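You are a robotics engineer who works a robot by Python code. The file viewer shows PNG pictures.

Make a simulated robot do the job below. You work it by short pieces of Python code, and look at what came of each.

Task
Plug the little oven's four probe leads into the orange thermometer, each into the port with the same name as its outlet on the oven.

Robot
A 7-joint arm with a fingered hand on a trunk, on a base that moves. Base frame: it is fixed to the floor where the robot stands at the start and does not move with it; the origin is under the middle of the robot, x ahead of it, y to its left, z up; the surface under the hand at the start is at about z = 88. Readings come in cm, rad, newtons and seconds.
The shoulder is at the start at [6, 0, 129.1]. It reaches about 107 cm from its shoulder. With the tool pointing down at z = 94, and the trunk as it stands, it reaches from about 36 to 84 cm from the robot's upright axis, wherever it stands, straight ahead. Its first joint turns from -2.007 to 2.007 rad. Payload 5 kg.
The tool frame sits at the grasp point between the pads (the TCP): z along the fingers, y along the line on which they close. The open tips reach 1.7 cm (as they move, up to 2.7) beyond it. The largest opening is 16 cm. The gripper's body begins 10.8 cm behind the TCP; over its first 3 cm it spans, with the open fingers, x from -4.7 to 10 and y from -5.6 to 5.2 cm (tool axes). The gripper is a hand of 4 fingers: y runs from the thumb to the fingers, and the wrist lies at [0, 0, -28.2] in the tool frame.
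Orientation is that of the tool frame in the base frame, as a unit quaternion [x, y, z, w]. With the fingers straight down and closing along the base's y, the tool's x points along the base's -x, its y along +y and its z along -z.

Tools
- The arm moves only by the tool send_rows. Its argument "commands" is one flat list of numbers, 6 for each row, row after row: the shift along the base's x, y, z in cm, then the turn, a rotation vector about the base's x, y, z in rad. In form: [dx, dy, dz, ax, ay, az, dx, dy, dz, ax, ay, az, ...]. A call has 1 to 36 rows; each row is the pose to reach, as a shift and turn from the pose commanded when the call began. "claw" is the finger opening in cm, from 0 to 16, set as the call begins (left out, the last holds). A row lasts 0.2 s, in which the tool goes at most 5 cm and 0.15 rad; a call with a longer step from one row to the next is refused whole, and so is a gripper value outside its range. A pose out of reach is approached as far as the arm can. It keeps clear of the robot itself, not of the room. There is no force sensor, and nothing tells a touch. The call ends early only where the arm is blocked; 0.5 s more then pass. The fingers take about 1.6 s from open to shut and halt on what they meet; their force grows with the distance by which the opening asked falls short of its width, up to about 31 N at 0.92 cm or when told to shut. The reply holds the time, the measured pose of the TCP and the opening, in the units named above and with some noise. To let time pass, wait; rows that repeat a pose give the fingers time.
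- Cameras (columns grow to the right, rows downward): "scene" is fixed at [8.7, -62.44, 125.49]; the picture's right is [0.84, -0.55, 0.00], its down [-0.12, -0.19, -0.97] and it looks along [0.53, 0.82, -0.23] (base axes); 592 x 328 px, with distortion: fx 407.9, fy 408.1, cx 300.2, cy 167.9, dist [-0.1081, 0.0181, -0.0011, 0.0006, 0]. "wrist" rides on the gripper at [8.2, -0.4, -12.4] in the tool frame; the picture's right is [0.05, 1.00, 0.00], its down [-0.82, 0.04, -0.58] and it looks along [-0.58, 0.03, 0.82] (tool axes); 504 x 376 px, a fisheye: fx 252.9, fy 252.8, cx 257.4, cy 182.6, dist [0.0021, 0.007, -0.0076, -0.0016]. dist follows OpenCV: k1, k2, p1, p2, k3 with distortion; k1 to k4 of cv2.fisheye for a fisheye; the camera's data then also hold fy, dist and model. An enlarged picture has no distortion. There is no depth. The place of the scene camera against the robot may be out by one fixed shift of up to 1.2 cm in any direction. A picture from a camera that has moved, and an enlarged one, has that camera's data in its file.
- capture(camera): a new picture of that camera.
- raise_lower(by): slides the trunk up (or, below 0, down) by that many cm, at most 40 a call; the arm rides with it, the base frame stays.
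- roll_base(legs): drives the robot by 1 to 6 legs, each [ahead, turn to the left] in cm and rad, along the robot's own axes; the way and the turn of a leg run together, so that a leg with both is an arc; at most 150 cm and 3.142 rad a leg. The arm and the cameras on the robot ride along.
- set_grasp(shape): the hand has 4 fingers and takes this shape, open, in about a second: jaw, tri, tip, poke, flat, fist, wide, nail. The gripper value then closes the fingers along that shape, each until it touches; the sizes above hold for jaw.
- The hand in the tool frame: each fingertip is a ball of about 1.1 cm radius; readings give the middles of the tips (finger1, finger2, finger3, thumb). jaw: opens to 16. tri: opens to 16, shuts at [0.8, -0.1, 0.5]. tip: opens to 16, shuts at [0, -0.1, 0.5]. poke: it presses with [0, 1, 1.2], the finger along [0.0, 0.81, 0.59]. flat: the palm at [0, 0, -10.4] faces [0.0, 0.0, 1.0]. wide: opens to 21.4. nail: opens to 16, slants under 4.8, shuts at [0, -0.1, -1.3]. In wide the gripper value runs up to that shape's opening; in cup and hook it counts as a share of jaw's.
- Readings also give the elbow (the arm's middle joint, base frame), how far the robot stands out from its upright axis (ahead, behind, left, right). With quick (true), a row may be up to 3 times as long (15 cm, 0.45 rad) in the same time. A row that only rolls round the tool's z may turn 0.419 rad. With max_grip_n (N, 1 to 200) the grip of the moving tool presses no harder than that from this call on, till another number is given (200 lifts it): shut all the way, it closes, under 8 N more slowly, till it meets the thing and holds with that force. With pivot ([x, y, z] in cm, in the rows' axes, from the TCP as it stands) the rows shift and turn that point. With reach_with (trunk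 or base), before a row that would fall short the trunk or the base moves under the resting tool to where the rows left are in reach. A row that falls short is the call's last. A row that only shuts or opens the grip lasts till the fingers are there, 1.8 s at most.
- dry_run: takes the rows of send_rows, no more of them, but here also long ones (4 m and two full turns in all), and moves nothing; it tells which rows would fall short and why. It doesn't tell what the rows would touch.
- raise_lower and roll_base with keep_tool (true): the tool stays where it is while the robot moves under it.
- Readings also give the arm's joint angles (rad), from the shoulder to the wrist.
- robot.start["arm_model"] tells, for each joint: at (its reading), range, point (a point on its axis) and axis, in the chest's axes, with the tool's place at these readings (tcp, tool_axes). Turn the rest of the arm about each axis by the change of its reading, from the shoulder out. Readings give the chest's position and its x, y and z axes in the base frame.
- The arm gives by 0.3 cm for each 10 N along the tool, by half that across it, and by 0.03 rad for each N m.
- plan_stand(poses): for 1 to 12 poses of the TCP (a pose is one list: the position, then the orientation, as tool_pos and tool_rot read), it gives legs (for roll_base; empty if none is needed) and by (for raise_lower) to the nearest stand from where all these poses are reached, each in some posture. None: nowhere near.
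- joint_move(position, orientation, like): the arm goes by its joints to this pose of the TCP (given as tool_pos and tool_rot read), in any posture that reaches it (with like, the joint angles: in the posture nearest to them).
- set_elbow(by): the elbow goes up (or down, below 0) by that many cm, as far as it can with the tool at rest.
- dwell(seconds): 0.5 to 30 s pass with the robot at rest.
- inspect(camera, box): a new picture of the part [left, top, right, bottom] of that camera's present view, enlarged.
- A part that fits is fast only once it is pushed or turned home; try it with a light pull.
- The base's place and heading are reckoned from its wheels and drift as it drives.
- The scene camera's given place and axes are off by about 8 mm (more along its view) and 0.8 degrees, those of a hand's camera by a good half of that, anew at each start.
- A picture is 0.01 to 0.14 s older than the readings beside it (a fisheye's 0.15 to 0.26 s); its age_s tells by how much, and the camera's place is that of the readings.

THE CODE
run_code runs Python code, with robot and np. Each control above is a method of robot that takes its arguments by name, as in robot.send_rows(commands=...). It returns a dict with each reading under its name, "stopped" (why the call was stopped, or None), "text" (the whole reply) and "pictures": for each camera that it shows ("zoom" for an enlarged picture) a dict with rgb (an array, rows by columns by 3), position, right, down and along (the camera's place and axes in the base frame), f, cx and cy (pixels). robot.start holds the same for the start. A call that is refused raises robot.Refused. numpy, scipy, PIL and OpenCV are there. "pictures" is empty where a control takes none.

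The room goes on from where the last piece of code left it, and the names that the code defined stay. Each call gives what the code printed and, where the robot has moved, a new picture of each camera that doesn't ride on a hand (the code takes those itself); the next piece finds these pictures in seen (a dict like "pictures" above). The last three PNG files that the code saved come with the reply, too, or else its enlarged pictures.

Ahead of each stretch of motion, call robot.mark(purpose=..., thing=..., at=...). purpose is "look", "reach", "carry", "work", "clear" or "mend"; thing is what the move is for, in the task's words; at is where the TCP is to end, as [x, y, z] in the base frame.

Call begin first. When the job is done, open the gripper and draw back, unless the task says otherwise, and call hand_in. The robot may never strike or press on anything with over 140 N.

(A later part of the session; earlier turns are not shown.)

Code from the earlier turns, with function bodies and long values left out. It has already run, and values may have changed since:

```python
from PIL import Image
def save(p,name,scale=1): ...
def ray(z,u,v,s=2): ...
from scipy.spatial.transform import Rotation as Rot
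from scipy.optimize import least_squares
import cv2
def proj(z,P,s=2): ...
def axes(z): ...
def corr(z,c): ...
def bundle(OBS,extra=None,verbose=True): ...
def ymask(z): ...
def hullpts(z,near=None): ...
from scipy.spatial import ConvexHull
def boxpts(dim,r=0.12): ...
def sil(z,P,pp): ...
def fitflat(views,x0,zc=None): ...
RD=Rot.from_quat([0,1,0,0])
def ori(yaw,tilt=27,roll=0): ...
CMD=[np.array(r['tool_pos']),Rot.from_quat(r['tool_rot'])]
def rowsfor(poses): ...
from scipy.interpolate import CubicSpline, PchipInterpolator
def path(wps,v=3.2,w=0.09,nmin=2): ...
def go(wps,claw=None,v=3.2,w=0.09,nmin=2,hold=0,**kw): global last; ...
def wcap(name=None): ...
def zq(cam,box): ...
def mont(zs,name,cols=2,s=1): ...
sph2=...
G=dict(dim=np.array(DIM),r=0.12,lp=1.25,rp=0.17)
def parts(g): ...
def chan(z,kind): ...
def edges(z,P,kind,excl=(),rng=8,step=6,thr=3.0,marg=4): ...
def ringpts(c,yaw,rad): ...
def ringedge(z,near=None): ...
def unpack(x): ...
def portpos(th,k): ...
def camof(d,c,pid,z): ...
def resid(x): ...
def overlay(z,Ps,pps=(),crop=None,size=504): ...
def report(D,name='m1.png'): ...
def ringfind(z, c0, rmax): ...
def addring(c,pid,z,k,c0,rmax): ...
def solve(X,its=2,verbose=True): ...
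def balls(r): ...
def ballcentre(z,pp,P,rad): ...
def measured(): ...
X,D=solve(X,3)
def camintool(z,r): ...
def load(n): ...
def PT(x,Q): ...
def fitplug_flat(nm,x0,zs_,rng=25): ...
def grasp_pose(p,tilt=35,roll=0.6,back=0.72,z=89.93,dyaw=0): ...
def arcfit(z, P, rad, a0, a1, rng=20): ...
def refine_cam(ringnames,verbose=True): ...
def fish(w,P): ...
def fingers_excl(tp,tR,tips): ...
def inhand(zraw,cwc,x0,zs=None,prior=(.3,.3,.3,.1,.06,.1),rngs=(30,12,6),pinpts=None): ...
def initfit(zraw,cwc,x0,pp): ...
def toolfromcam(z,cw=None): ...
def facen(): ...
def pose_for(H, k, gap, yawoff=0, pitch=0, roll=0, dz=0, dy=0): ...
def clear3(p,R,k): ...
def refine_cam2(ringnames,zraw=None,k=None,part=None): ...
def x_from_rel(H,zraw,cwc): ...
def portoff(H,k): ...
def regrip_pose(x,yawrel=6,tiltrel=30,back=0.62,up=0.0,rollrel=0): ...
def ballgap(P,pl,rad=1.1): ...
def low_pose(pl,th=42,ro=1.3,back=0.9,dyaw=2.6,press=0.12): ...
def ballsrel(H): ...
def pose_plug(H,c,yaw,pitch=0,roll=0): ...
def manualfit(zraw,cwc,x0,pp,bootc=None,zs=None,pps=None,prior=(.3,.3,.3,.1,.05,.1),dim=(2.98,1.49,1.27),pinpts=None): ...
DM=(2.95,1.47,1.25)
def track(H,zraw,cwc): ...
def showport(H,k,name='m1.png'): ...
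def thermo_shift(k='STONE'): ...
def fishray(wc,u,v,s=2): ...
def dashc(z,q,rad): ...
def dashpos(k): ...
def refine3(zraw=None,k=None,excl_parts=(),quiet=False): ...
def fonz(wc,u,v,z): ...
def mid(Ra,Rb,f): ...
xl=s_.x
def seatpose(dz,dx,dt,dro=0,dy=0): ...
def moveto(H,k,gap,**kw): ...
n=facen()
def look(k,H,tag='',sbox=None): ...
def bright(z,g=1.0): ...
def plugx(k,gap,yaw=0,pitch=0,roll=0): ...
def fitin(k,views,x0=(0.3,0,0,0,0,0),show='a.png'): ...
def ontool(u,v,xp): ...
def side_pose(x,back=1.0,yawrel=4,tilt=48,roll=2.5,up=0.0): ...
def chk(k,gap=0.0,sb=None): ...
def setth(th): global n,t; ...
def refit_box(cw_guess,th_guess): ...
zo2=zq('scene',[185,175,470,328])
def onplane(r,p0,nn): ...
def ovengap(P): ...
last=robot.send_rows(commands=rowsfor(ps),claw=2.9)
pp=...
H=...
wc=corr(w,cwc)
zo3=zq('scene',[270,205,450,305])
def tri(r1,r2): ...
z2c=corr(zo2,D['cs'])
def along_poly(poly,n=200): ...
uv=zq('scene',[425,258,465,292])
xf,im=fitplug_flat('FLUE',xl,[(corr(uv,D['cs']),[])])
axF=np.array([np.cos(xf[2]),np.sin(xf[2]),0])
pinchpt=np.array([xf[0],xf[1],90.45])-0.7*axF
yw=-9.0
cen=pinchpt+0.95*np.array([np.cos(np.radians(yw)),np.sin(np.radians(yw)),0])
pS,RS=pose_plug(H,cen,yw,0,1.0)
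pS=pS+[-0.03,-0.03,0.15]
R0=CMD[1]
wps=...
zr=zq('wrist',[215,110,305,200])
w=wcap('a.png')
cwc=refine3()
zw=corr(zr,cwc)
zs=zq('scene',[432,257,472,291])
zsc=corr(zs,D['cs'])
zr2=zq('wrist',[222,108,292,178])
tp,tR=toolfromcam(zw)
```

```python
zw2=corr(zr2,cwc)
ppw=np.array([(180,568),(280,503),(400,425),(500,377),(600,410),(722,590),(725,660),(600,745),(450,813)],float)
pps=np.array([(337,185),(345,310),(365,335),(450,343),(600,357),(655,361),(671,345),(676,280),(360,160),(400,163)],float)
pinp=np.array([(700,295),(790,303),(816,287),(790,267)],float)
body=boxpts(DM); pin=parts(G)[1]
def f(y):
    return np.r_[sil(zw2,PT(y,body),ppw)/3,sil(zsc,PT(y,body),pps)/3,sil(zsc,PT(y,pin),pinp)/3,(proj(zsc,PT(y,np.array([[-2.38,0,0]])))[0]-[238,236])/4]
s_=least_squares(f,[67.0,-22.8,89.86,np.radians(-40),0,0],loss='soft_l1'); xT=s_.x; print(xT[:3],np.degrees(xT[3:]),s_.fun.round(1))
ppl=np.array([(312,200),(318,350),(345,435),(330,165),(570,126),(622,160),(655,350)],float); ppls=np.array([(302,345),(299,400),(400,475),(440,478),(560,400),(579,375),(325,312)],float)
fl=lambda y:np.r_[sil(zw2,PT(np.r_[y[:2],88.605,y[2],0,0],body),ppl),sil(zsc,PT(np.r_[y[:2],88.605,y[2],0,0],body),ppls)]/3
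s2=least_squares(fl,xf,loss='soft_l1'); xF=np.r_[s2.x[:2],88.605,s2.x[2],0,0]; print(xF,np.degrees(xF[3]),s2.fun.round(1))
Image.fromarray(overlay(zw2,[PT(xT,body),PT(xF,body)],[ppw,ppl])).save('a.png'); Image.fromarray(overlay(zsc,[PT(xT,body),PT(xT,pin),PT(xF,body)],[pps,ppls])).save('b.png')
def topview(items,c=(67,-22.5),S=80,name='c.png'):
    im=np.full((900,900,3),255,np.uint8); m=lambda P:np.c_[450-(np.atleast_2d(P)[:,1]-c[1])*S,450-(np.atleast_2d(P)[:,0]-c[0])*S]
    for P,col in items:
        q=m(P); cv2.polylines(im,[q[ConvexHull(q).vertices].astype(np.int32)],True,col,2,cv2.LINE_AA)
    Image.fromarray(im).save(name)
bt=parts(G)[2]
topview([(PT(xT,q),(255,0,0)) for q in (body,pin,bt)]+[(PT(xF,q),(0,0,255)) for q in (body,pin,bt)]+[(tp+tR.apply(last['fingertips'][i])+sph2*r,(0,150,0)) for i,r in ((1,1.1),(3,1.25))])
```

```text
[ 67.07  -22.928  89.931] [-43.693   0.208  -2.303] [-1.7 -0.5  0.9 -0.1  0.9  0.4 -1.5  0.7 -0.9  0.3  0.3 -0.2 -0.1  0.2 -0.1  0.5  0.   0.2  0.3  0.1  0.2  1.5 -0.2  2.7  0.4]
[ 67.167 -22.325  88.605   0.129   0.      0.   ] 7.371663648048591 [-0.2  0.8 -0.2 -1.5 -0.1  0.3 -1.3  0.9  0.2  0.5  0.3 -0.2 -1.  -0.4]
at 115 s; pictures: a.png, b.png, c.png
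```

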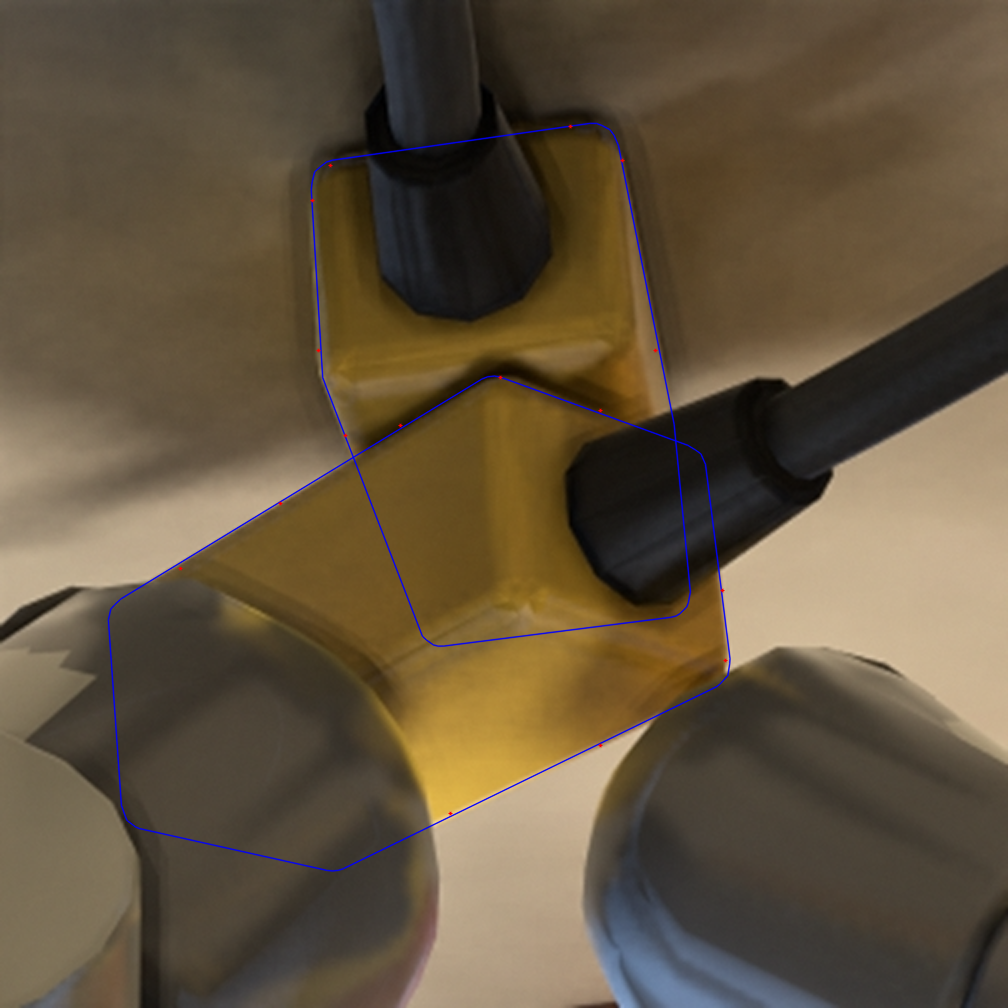

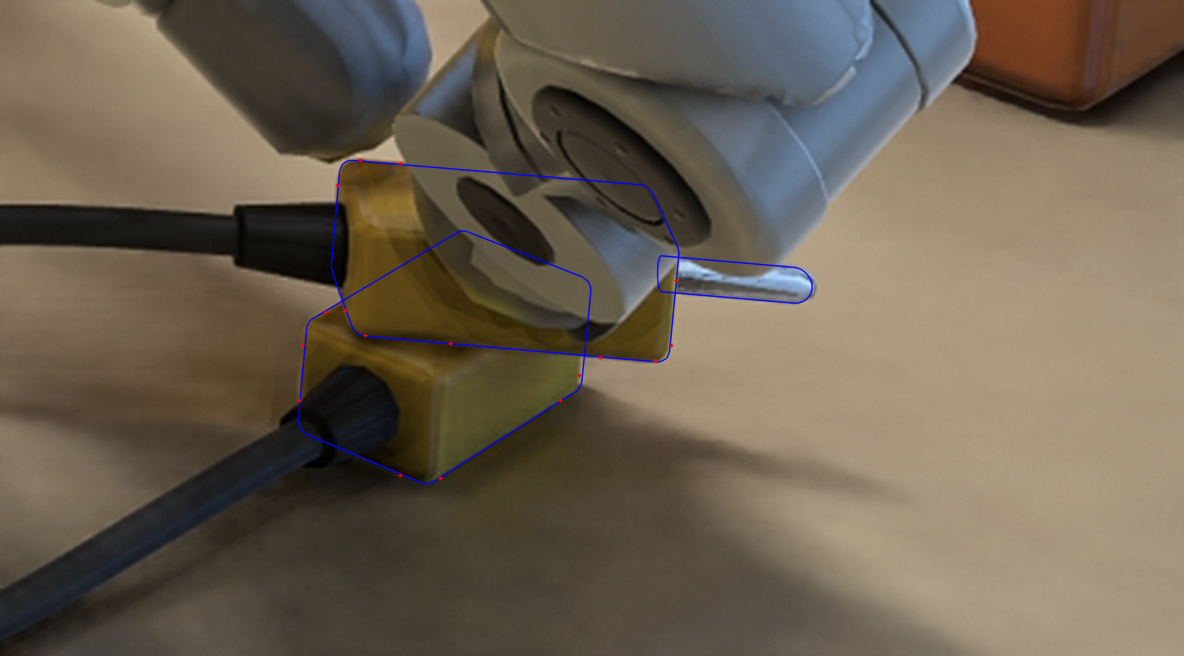

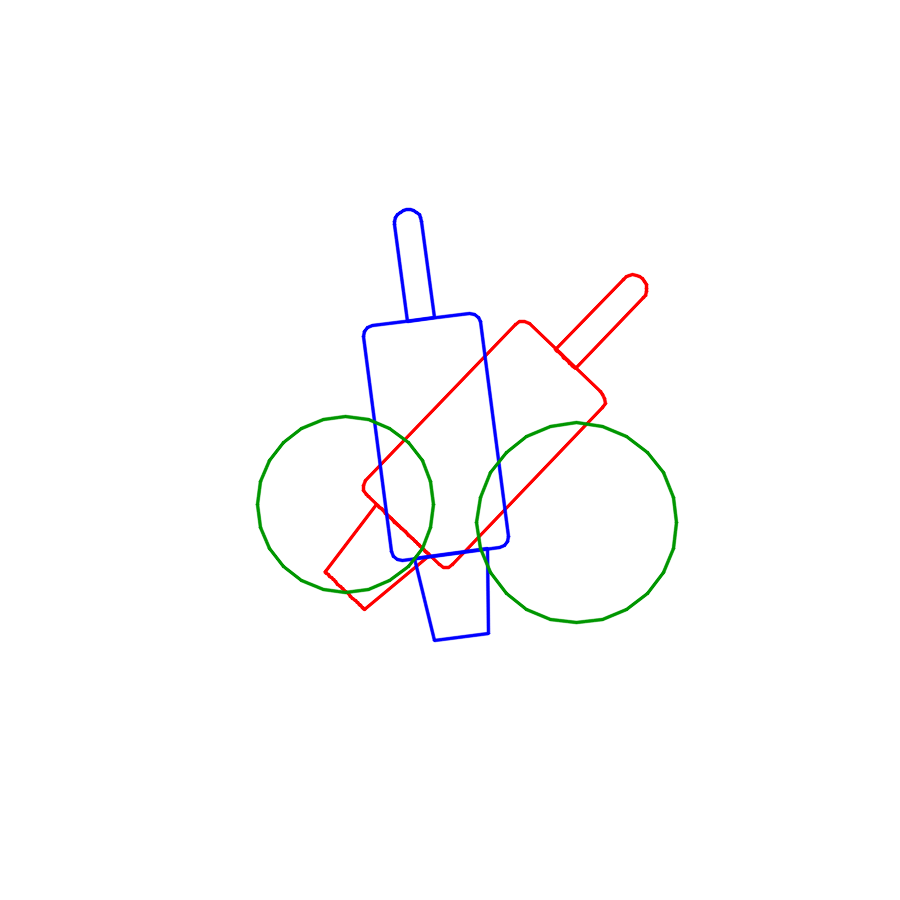

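```python
def regrip(x,yaw,tilt=45,roll=4,back=0.92,z=90.15):
    R=ori(yaw,tilt,roll); c=PT(x,np.array([[-back,0,0]]))[0]; c[2]=z
    return c-R.apply([0,-0.03,0.47]),R
pG,RG=regrip(xT,-33.5); print(pG,[(pG+RG.apply(f)).round(1) for f in ([3,12.45,-1.5],[3,10.9,-0.35],[-3,12.2,-1.3],[-3,10.9,-0.4])])
c=CMD[0].copy(); R0=CMD[1]
wps=[(c+[0,0,0.9],R0),((c+pG)/2*[1,1,0]+[0,0,93.3],mid(R0,RG,0.45)),(pG+[0,0,2.35],RG)]
ps=path(wps,1.2,0.10,2); ps+=[ps[-1]]*2
print(robot.dry_run(commands=rowsfor(ps+[(pG,RG)]))['text'][:400])
robot.mark(purpose='mend',thing='STONE plug (regrip where it lies)',at=[float(v) for v in pG])
last=robot.send_rows(commands=rowsfor(ps),claw=3.0); CMD[0]=np.array(ps[-1][0]); CMD[1]=ps[-1][1]
print(len(ps),last['stopped'],last['tool_pos'],np.array(last['tool_pos'])-CMD[0],last['opening'],last['fingertips'],last['joint angles'])
w=wcap('a.png'); zs=zq('scene',[425,250,475,295]); Image.fromarray(overlay(corr(zs,D['cs']),[PT(xT,body),PT(xF,body)])).save('b.png')
```

```text
[ 66.131 -22.104  90.484] [array([70.4, -9.9, 90.3]), array([ 70.2, -11.6,  89.4]), array([ 73.7, -12.8,  94.4]), array([ 73.6, -14.2,  93.6])]
every row is in reach
fingertips at the last pose, as now bent (base frame): [[70.3, -11.4, 89.4], [67.1, -21.2, 90.1], [73.7, -14.0, 93.6], [65.5, -23.5, 90.0]]
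11 None [66.27, -21.98, 92.58] [ 0.139  0.124 -0.254] 2.9 [[3.08, 12.53, -1.49], [0.01, 2.51, 0.66], [-3.02, 12.48, -1.47], [0.02, -2.77, 0.44]] [0.846, 1.049, 0.632, 2.046, 0.789, -0.935, -2.007]
at 118 s; pictures: scene, a.png, b.png
```

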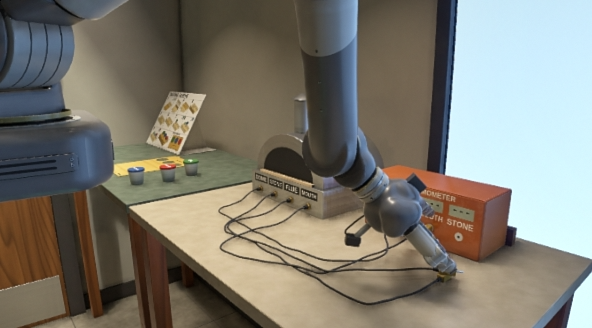

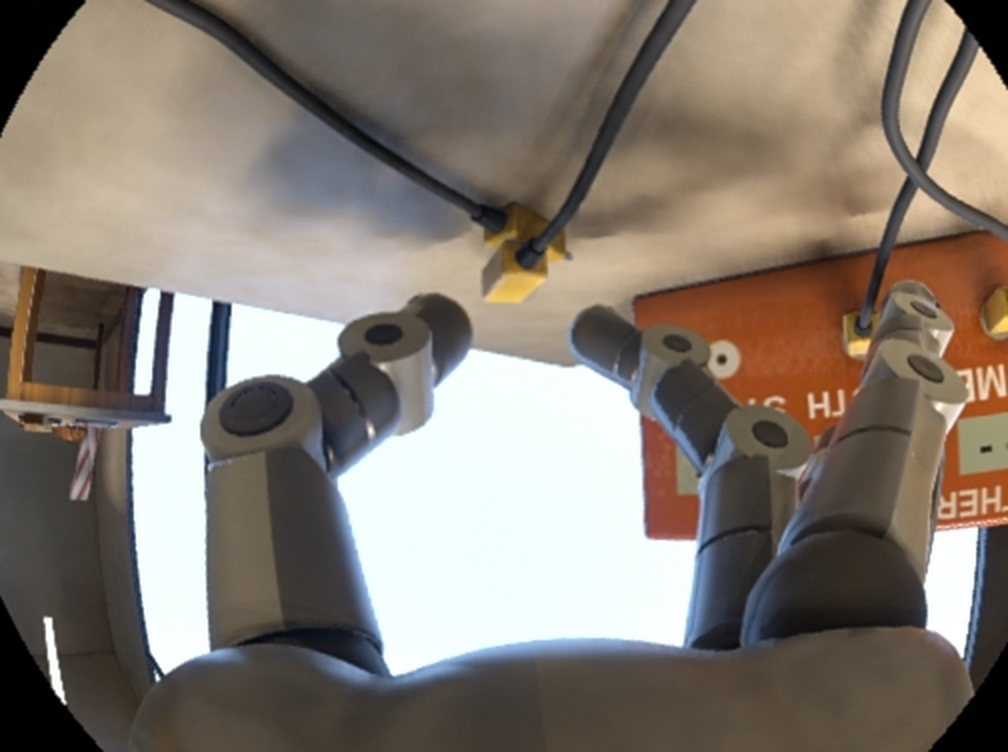

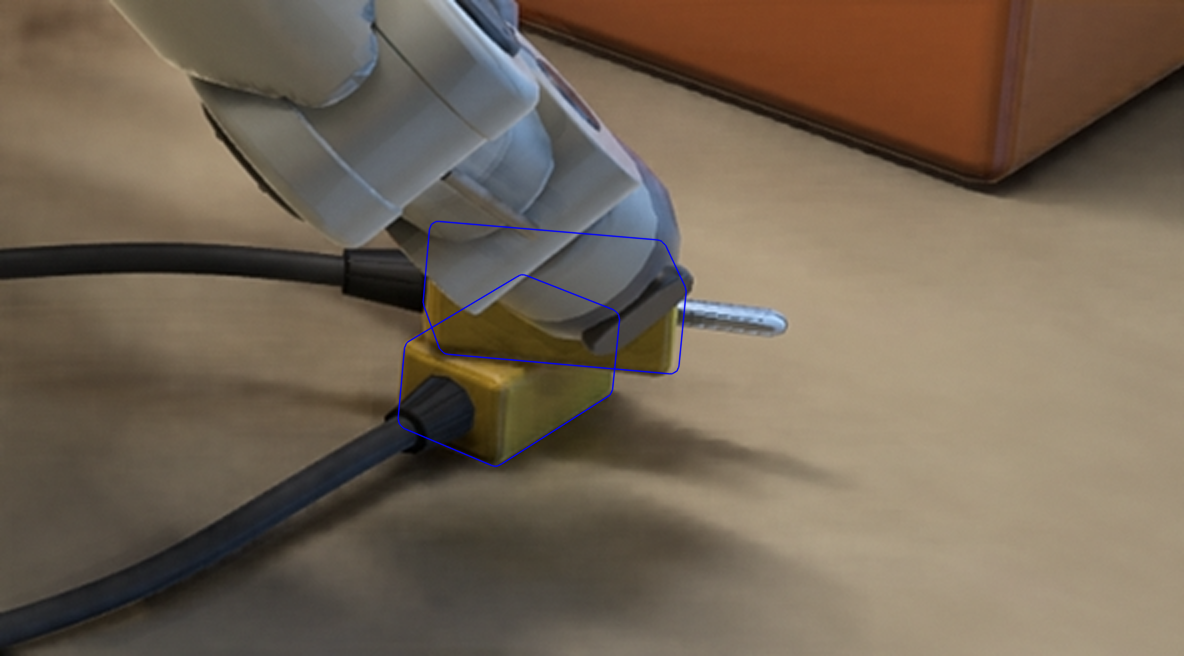

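```python
zr=zq('wrist',[228,92,298,162]); zw=corr(zr,D['cw']); tp,tR=toolfromcam(zw)
Image.fromarray(overlay(zw,[PT(xT,body),PT(xF,body)])).save('a.png'); Image.fromarray(bright(zr,1.4)).save('b.png'); print(tp,tp-CMD[0])
```

```text
[ 66.213 -21.986  92.711] [ 0.082  0.118 -0.123]
at 118 s; pictures: a.png, b.png
```

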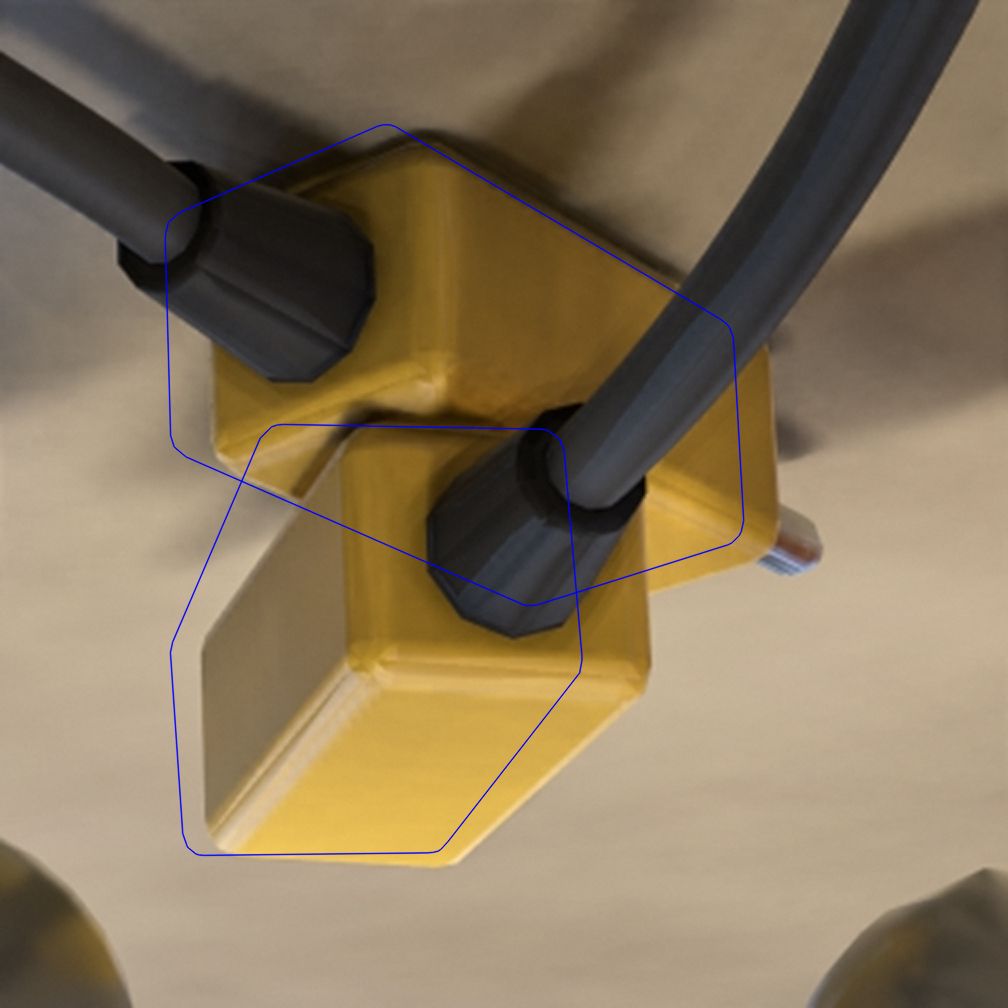

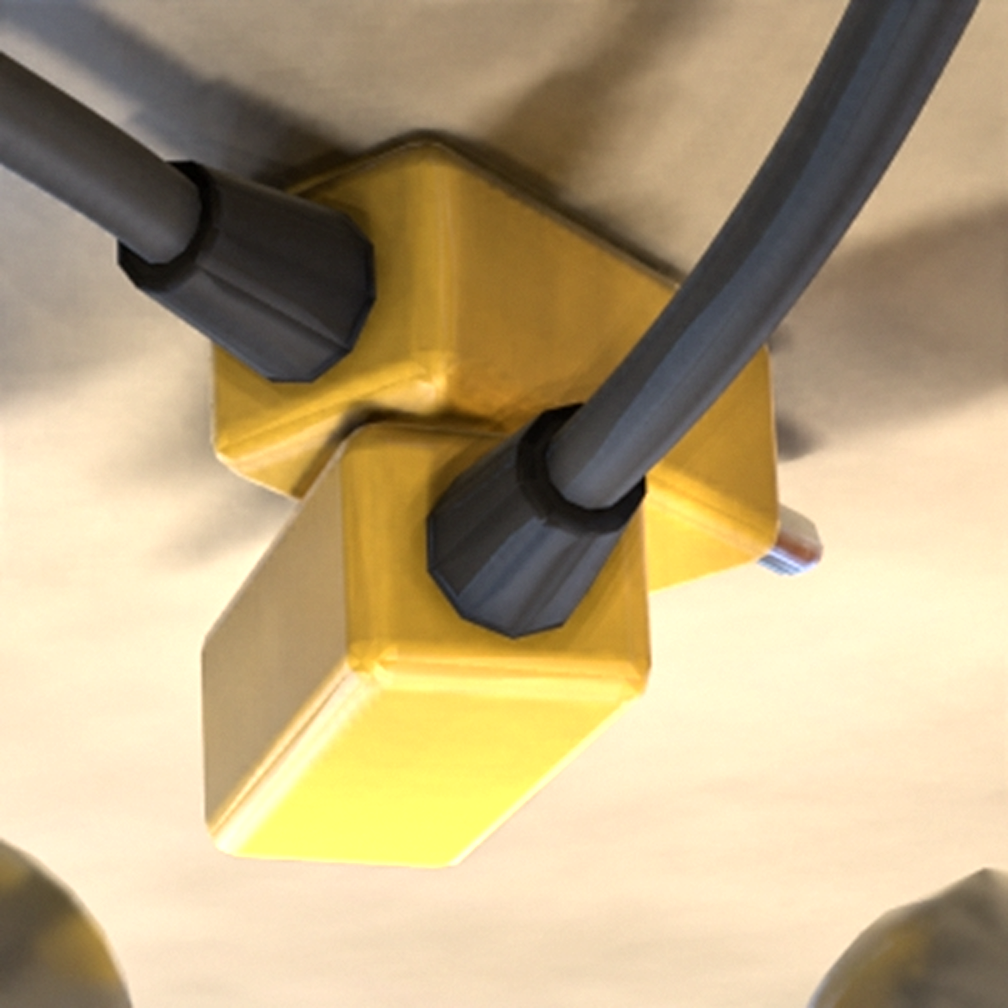

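```python
pF=np.array([(212,360),(213,440),(240,474),(290,497),(310,187),(390,150),(450,150),(560,214),(660,273),(771,370),(778,500),(772,545),(720,568),(660,588)],float)
pT=np.array([(350,431),(280,527),(215,627),(201,670),(204,800),(212,845),(260,858),(430,867),(480,843),(560,770),(635,703),(651,660),(648,560),(400,423),(480,431)],float)
def f(y):
    z=corr(zr,D['cw']+np.r_[y[6:9],0,0,0])
    return np.r_[sil(z,PT(xF,body),pF)/2,sil(z,PT(y[:6],body),pT)/2,(y[2]-89.87)/0.03,y[5]/0.02,y[6:9]/0.12,(proj(z,PT(y[:6],np.array([[-1.49,0,0]])))[0]-[510,548])/6]
s_=least_squares(f,np.r_[xT,0,0,0],loss='soft_l1'); xT2=s_.x[:6]; cwc=D['cw']+np.r_[s_.x[6:9],0,0,0]; print(xT2[:3],np.degrees(xT2[3:]),s_.x[6:],np.abs(s_.fun).mean())
zw=corr(zr,cwc); tp,tR=toolfromcam(zw); print(tp,tp-CMD[0],np.degrees((tR*CMD[1].inv()).as_rotvec()))
Image.fromarray(overlay(zw,[PT(xT2,body),PT(xF,body)],[pF,pT])).save('a.png')
Image.fromarray(overlay(corr(zs,D['cs']),[PT(xT2,body),PT(xT2,pin),PT(xF,body)])).save('b.png')
pG,RG=regrip(xT2,-35.5,back=0.85,z=90.12)
RT=Rot.from_euler('ZYX',xT2[3:6])
for nm,q,r in [('f open',[0,2.51,0.66],1.1),('t open',[0,-2.77,0.44],1.25),('f shut',[0,1.6,0.55],1.1),('t shut',[0,-1.95,0.4],1.25)]:
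    P=pG+RG.apply(q); print(nm,RT.inv().apply(P-xT2[:3]).round(2),'gap to FLUE',round(ballgap(P,[xF[0],xF[1],xF[3]],r),2))
print([(pG+RG.apply(f)).round(1) for f in ([3,12.45,-1.5],[3,10.9,-0.35],[-3,12.4,-1.4],[-3,10.9,-0.4])])
topview([(PT(xT2,q),(255,0,0)) for q in (body,pin,bt)]+[(PT(xF,q),(0,0,255)) for q in (body,pin,bt)]+[(pG+RG.apply(q)+sph2*r,(0,150,0)) for q,r in (([0,2.51,0.66],1.1),([0,-2.77,0.44],1.25),([0,1.6,0.55],1.1),([0,-1.95,0.4],1.25))])
```

```text
[ 67.117 -22.892  89.902] [-49.124  -0.736   0.347] [-0.198 -0.042 -0.07 ] 0.5295956464216978
[ 66.046 -22.115  92.674] [-0.085 -0.011 -0.16 ] [ 0.054 -0.151  0.088]
f open [-1.31  2.5   0.26] gap to FLUE 0.42
t open [-0.23 -2.66  0.07] gap to FLUE 0.4
f shut [-1.18  1.6   0.28] gap to FLUE 0.01
t shut [-0.44 -1.88  0.15] gap to FLUE -0.2
[array([ 71. , -10. ,  90.3]), array([ 70.8, -11.7,  89.3]), array([ 74.3, -12.8,  94.4]), array([ 74. , -14.4,  93.6])]
at 118 s; pictures: a.png, b.png, c.png
```

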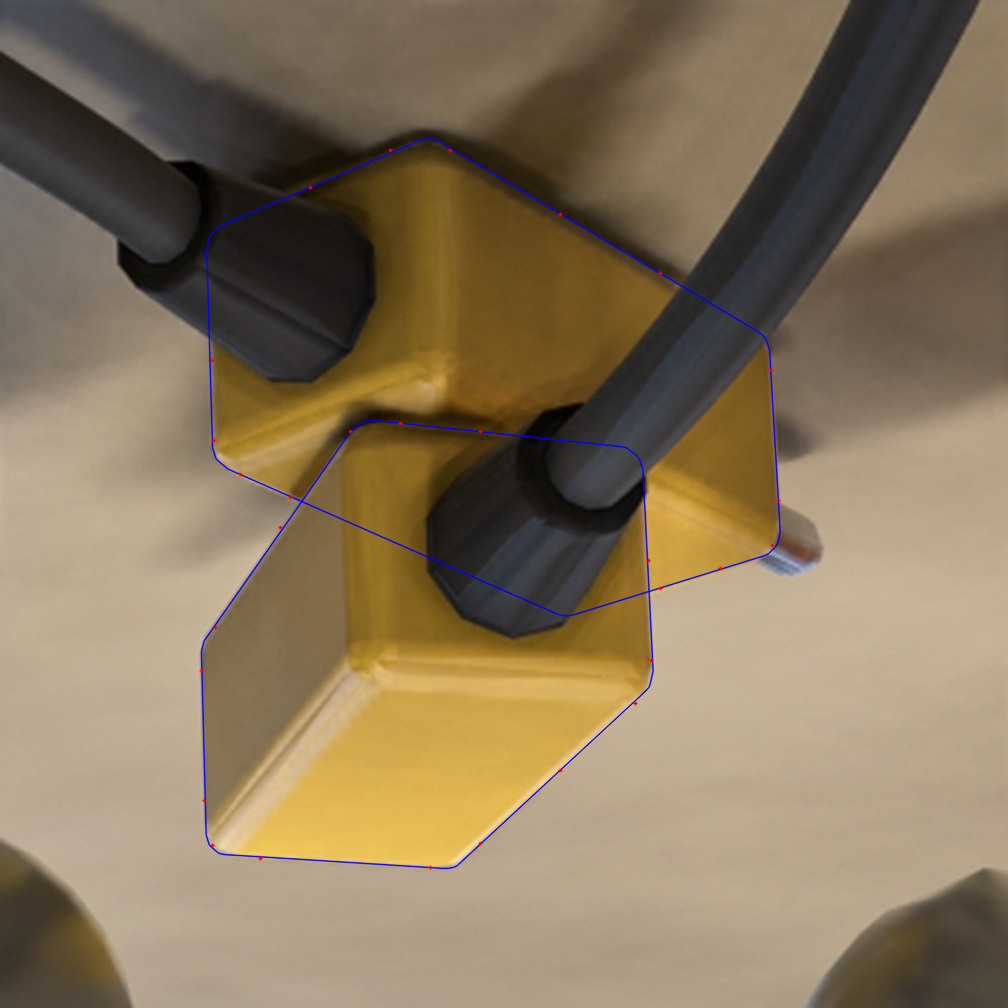

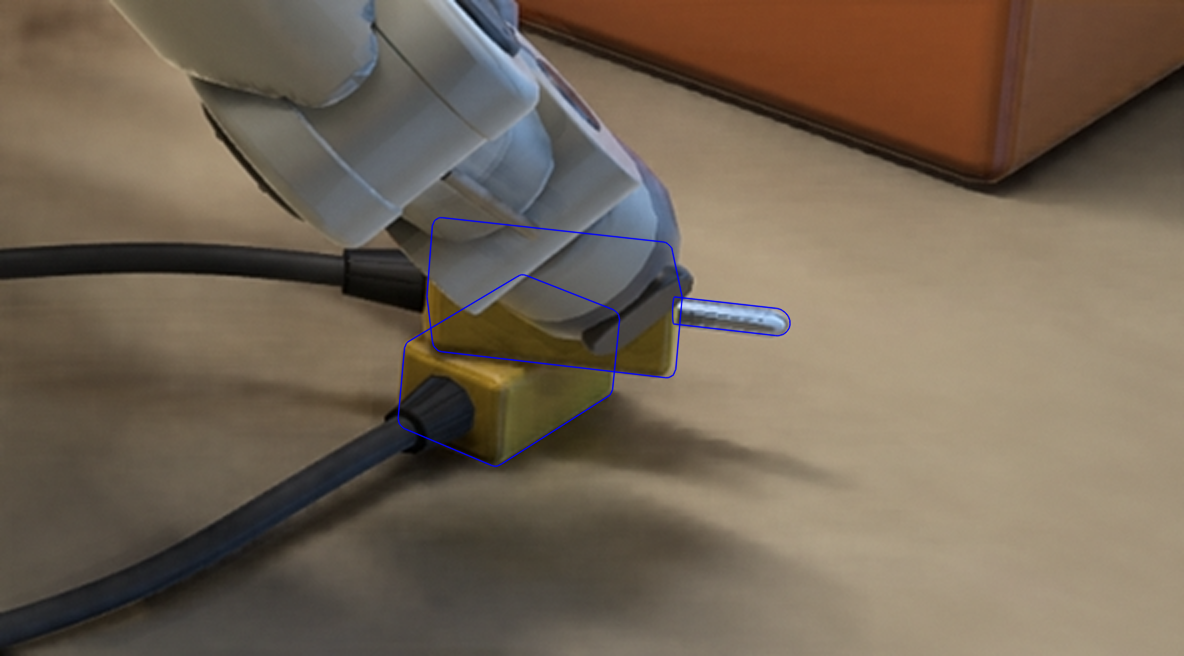

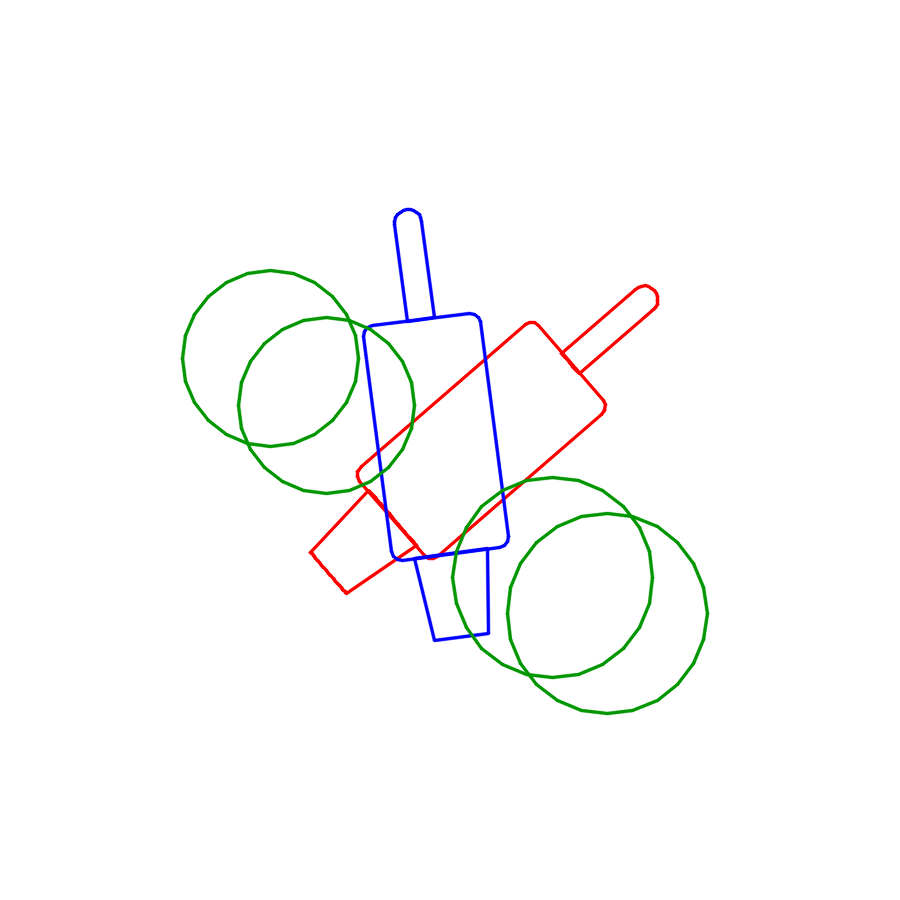

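```python
pG,RG=regrip(xT2,-36.5,roll=2.5,back=0.85,z=90.27)
for nm,q,r in [('f shut',[0,1.6,0.55],1.05),('t shut',[0,-1.95,0.4],1.25)]:
    P=pG+RG.apply(q); print(nm,RT.inv().apply(P-xT2[:3]).round(2),'gap to FLUE',round(ballgap(P,[xF[0],xF[1],xF[3]],r),2))
p=pG+[0.04,0.0,0.06]
go([(p,RG)],v=1.0,hold=2)
zr=zq('wrist',[215,115,305,205]); zw=corr(zr,cwc)
Image.fromarray(overlay(zw,[PT(xT2,body),PT(xF,body)])).save('a.png'); tp,tR=toolfromcam(zw); print(tp-pG)
w=wcap('b.png')
```

```text
f shut [-1.15  1.61  0.39] gap to FLUE 0.15
t shut [-0.47 -1.88  0.35] gap to FLUE -0.04
6 rows t 118.8 stopped None pos [66.3, -21.93, 90.62] err [-0.043  0.109 -0.043] roterr deg [-0.02  -0.211 -0.234] open 2.9 tips [[3.08, 12.53, -1.49], [0.01, 2.51, 0.66], [-3.02, 12.48, -1.47], [0.02, -2.77, 0.44]]
[-0.243 -0.188  0.017]
at 119 s; pictures: scene, a.png, b.png
```

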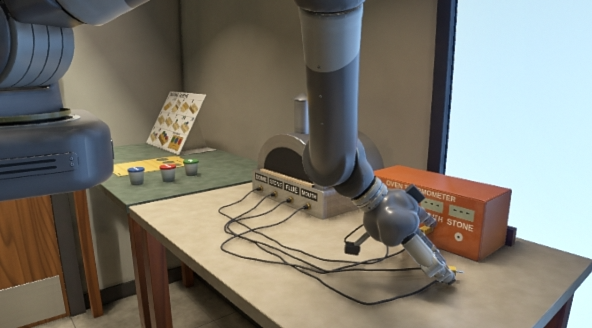

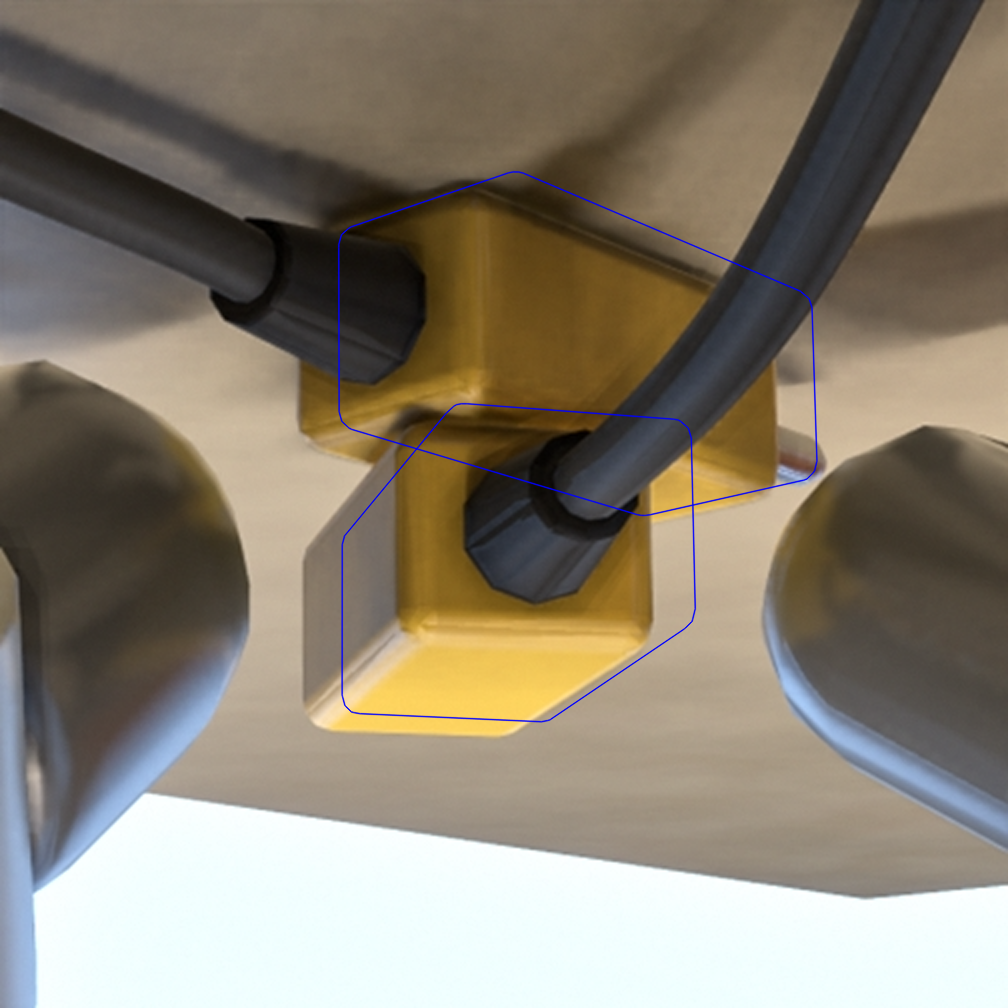

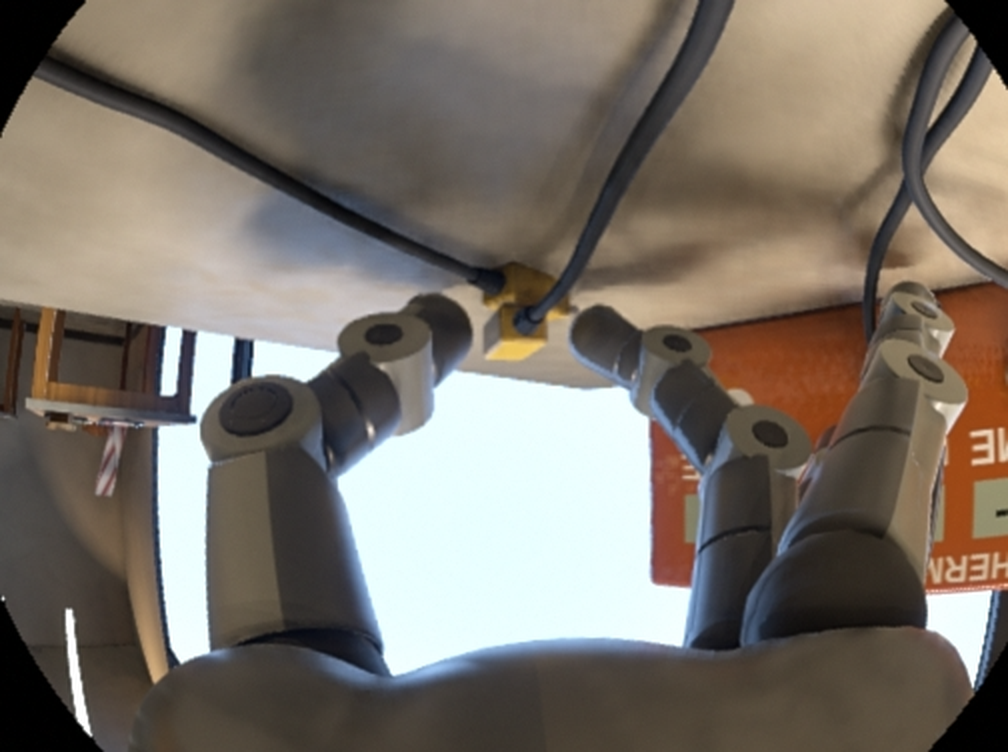

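```python
pF=np.array([(300,400),(305,442),(360,461),(380,210),(460,190),(500,198),(600,238),(700,279),(777,400),(776,480),(740,498),(670,516)],float)
pT=np.array([(405,430),(350,497),(308,556),(303,600),(304,700),(320,728),(420,734),(505,736),(580,692),(645,648),(652,600),(650,520),(440,421),(520,426)],float)
def f(y):
    z=corr(zr,D['cw']+np.r_[y[6:9],0,0,0])
    return np.r_[sil(z,PT(xF,body),pF)/2,sil(z,PT(y[:6],body),pT)/2,(y[2]-89.87)/0.03,y[5]/0.02,y[6:9]/0.1,(y[:2]-xT2[:2])/0.08,(proj(z,PT(y[:6],np.array([[-1.49,0,0]])))[0]-[535,532])/6]
s_=least_squares(f,np.r_[xT2,0,0,0],loss='soft_l1'); xT3=s_.x[:6]; cwc=D['cw']+np.r_[s_.x[6:9],0,0,0]; print(xT3[:3],np.degrees(xT3[3:]),s_.x[6:],np.abs(s_.fun).mean())
zw=corr(zr,cwc); tp,tR=toolfromcam(zw); print(tp-pG); RT=Rot.from_euler('ZYX',xT3[3:6])
for nm,q,r in [('f shut',[0,1.6,0.55],1.05),('t shut',[0,-1.95,0.4],1.25)]:
    P=tp+tR.apply(q); print(nm,RT.inv().apply(P-xT3[:3]).round(2),'gap to FLUE',round(ballgap(P,[xF[0],xF[1],xF[3]],r),2))
Image.fromarray(overlay(zw,[PT(xT3,body),PT(xF,body)],[pF,pT])).save('a.png')
```

```text
[ 67.129 -22.893  89.907] [-49.227  -0.686   0.66 ] [ 0.047 -0.14  -0.02 ] 0.6178418092103071
[-0.076 -0.004 -0.086]
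f shut [-1.2   1.54  0.29] gap to FLUE 0.07
t shut [-0.53 -1.95  0.27] gap to FLUE -0.08
at 119 s; pictures: a.png
```

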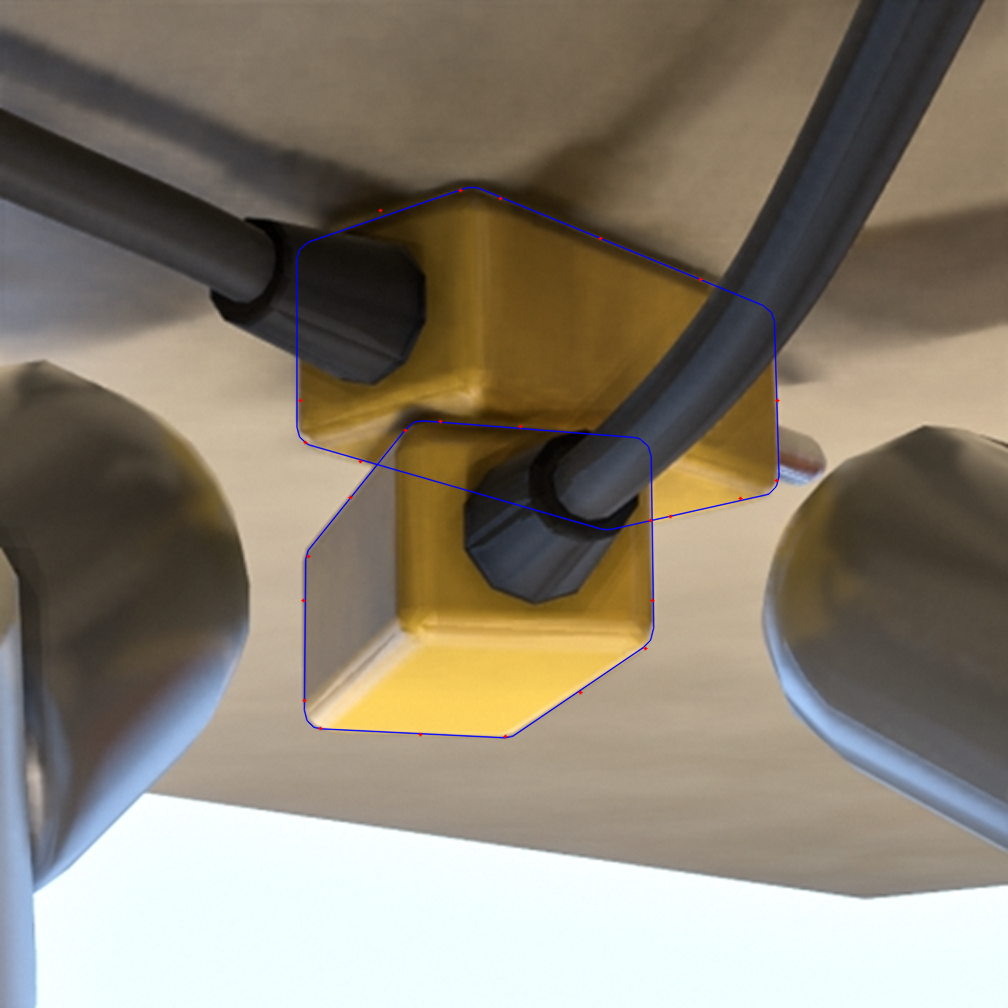

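```python
axT=RT.apply([1,0,0]); axT[2]=0
go([(CMD[0]+0.12*axT+[0,0,0.04],RG)],claw=1.0,max_grip_n=7,nmin=1,hold=2)
robot.mark(purpose='carry',thing='STONE plug',at=[71.3,-18.2,92.7])
c=CMD[0].copy()
go([(c+[0,0,1.3],RG),(c+[-0.1,0.3,3.2],ori(-31,45,3))],v=1.1,hold=2)
zr=zq('wrist',[215,130,305,220]); save(zr,'b.png',2)
zs=zq('scene',[415,235,485,295]); save(zs,'c.png',2)
w=wcap('a.png')
```

```text
3 rows t 119.9 stopped None pos [66.37, -21.94, 90.74] err [-0.051  0.19   0.037] roterr deg [-0.008 -0.169 -0.2  ] open 1.22 tips [[2.99, 12.21, -1.21], [0.06, 1.46, 0.67], [-2.99, 12.07, -1.27], [0.02, -2.05, 0.33]]
7 rows t 122.6 stopped None pos [66.37, -21.74, 93.94] err [0.049 0.09  0.037] roterr deg [-0.032 -0.066  0.319] open 1.04 tips [[3.0, 11.5, -0.78], [-0.01, 1.73, 0.68], [-2.97, 11.75, -0.95], [0.02, -2.05, 0.33]]
at 123 s; pictures: scene, b.png, c.png, a.png
```

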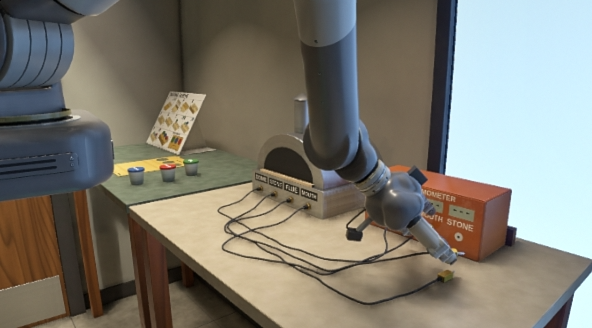

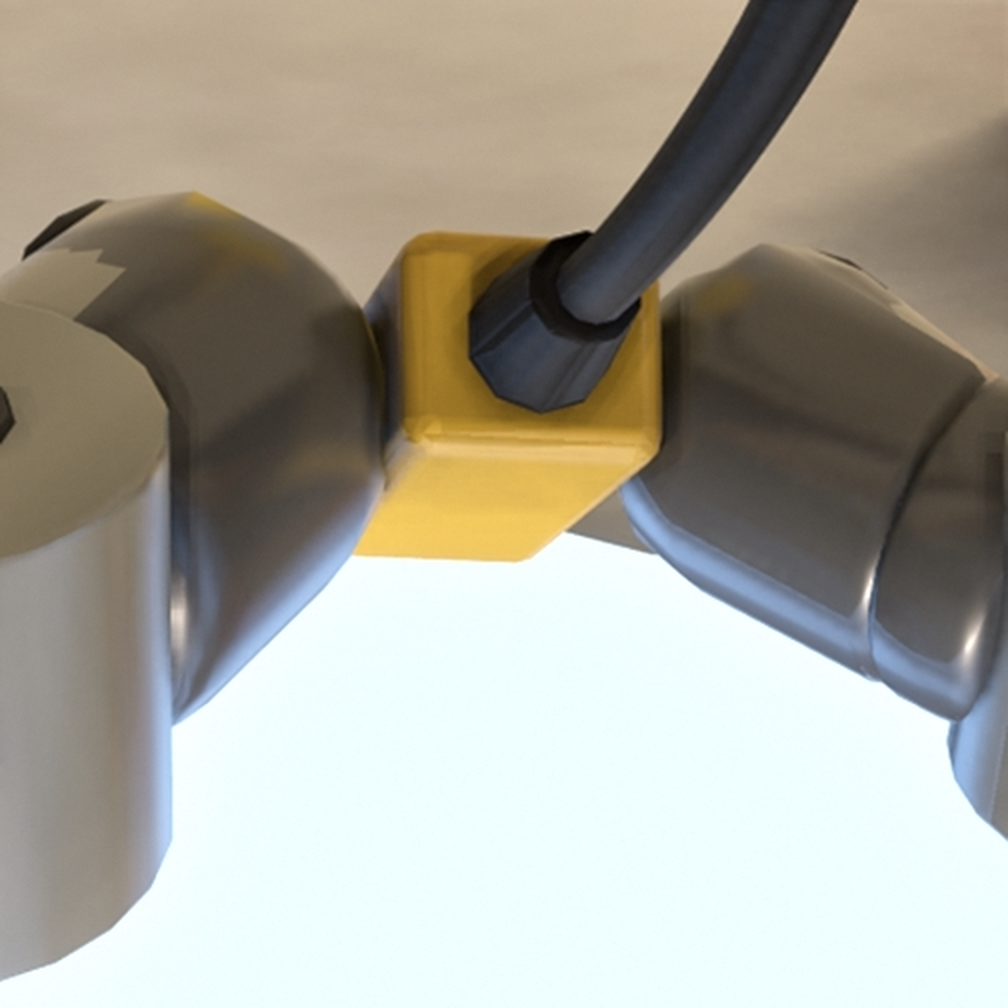

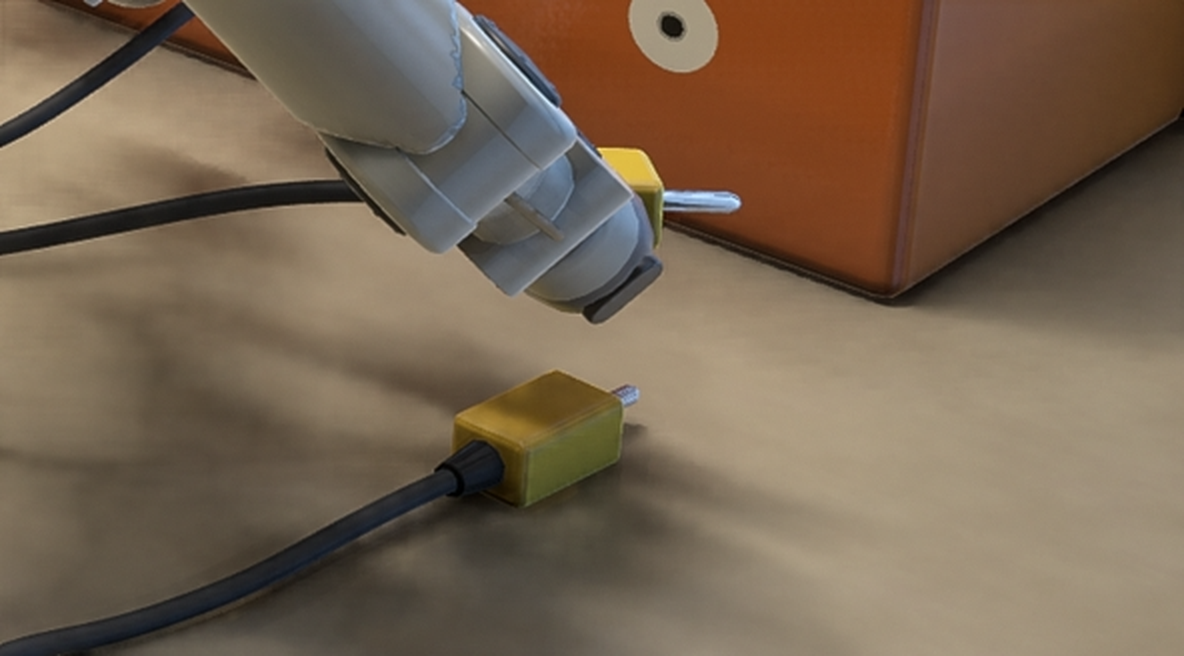

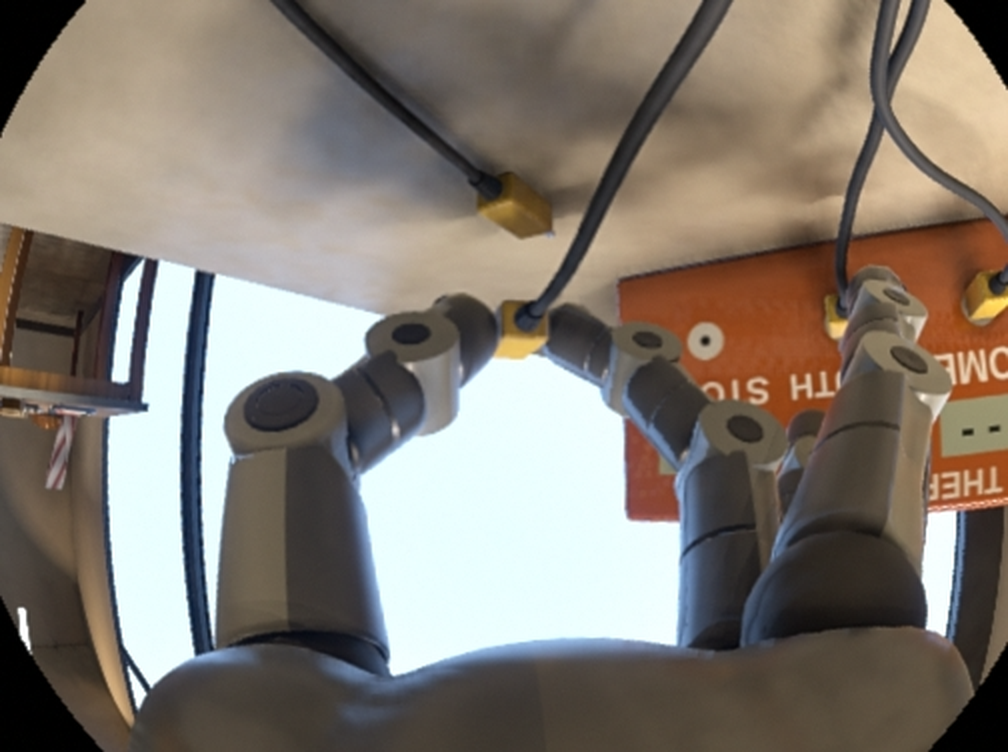

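```python
pp=[(425,232),(480,233),(540,236),(659,300),(662,400),(660,450),(620,486),(570,527),(530,558),(500,561),(420,558),(360,555),(403,248),(380,285),(411,237)]
x0=np.r_[xT3[:3]+[0,0.3,3.2],np.radians(-43),0,0]
H=manualfit(zr,D['cw'],x0,pp,bootc=[(540,340),(586,285)],dim=DM,zs=corr(zs,D['cs']),pps=[(610,148),(640,149),(662,185),(662,235)],prior=(.3,.3,.3,.1,.06,.1)); ballsrel(H)
mont([H['ims'][0][150:650,250:750],H['ims'][1][0:500,350:850]],'a.png')
pA,RA=pose_for(H,'STONE',1.5,yawoff=0,roll=3); print(pA,np.degrees((RA*RD.inv()).as_euler('ZXY')))
pE,RE=pose_for(H,'STONE',-1.39,yawoff=0,roll=3); print((portpos(D['th'],'STONE')-(pE+RE.apply([-3,9.45,0.5])))@n-1.1)
```

```text
plug [ 67.433 -22.535  93.205] yaw,pitch,roll [-42.021  -1.97    0.693] +- [0.267 0.195 0.535] res [-2.  1.  2. -1. -1. -1.  0.  0. -1.  0.  0. -1. -1. -2. -0.  1. -1. -1.  1.  0.  0. -2.  0.  2.  0.  0.  0. -1.  0. -2.  2. -2.] tip [ 69.56  -24.451  93.304]
tool by vision [ 66.552 -21.914  93.844] vs cmd [ 0.231 -0.084 -0.06 ] [-0.095 -0.125  0.193]
in tool [-0.309 -0.115  1.209] [-165.091  -41.584  167.244] tip in tool [-2.38  -0.667  3.11 ]
thumb, finger in plug frame [-0.448 -2.077  0.326] [-0.922  1.689  0.268]
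[ 72.098 -18.387  92.802] [ 18.422   5.628 -43.667]
0.7408037290168947
at 123 s; pictures: a.png
```

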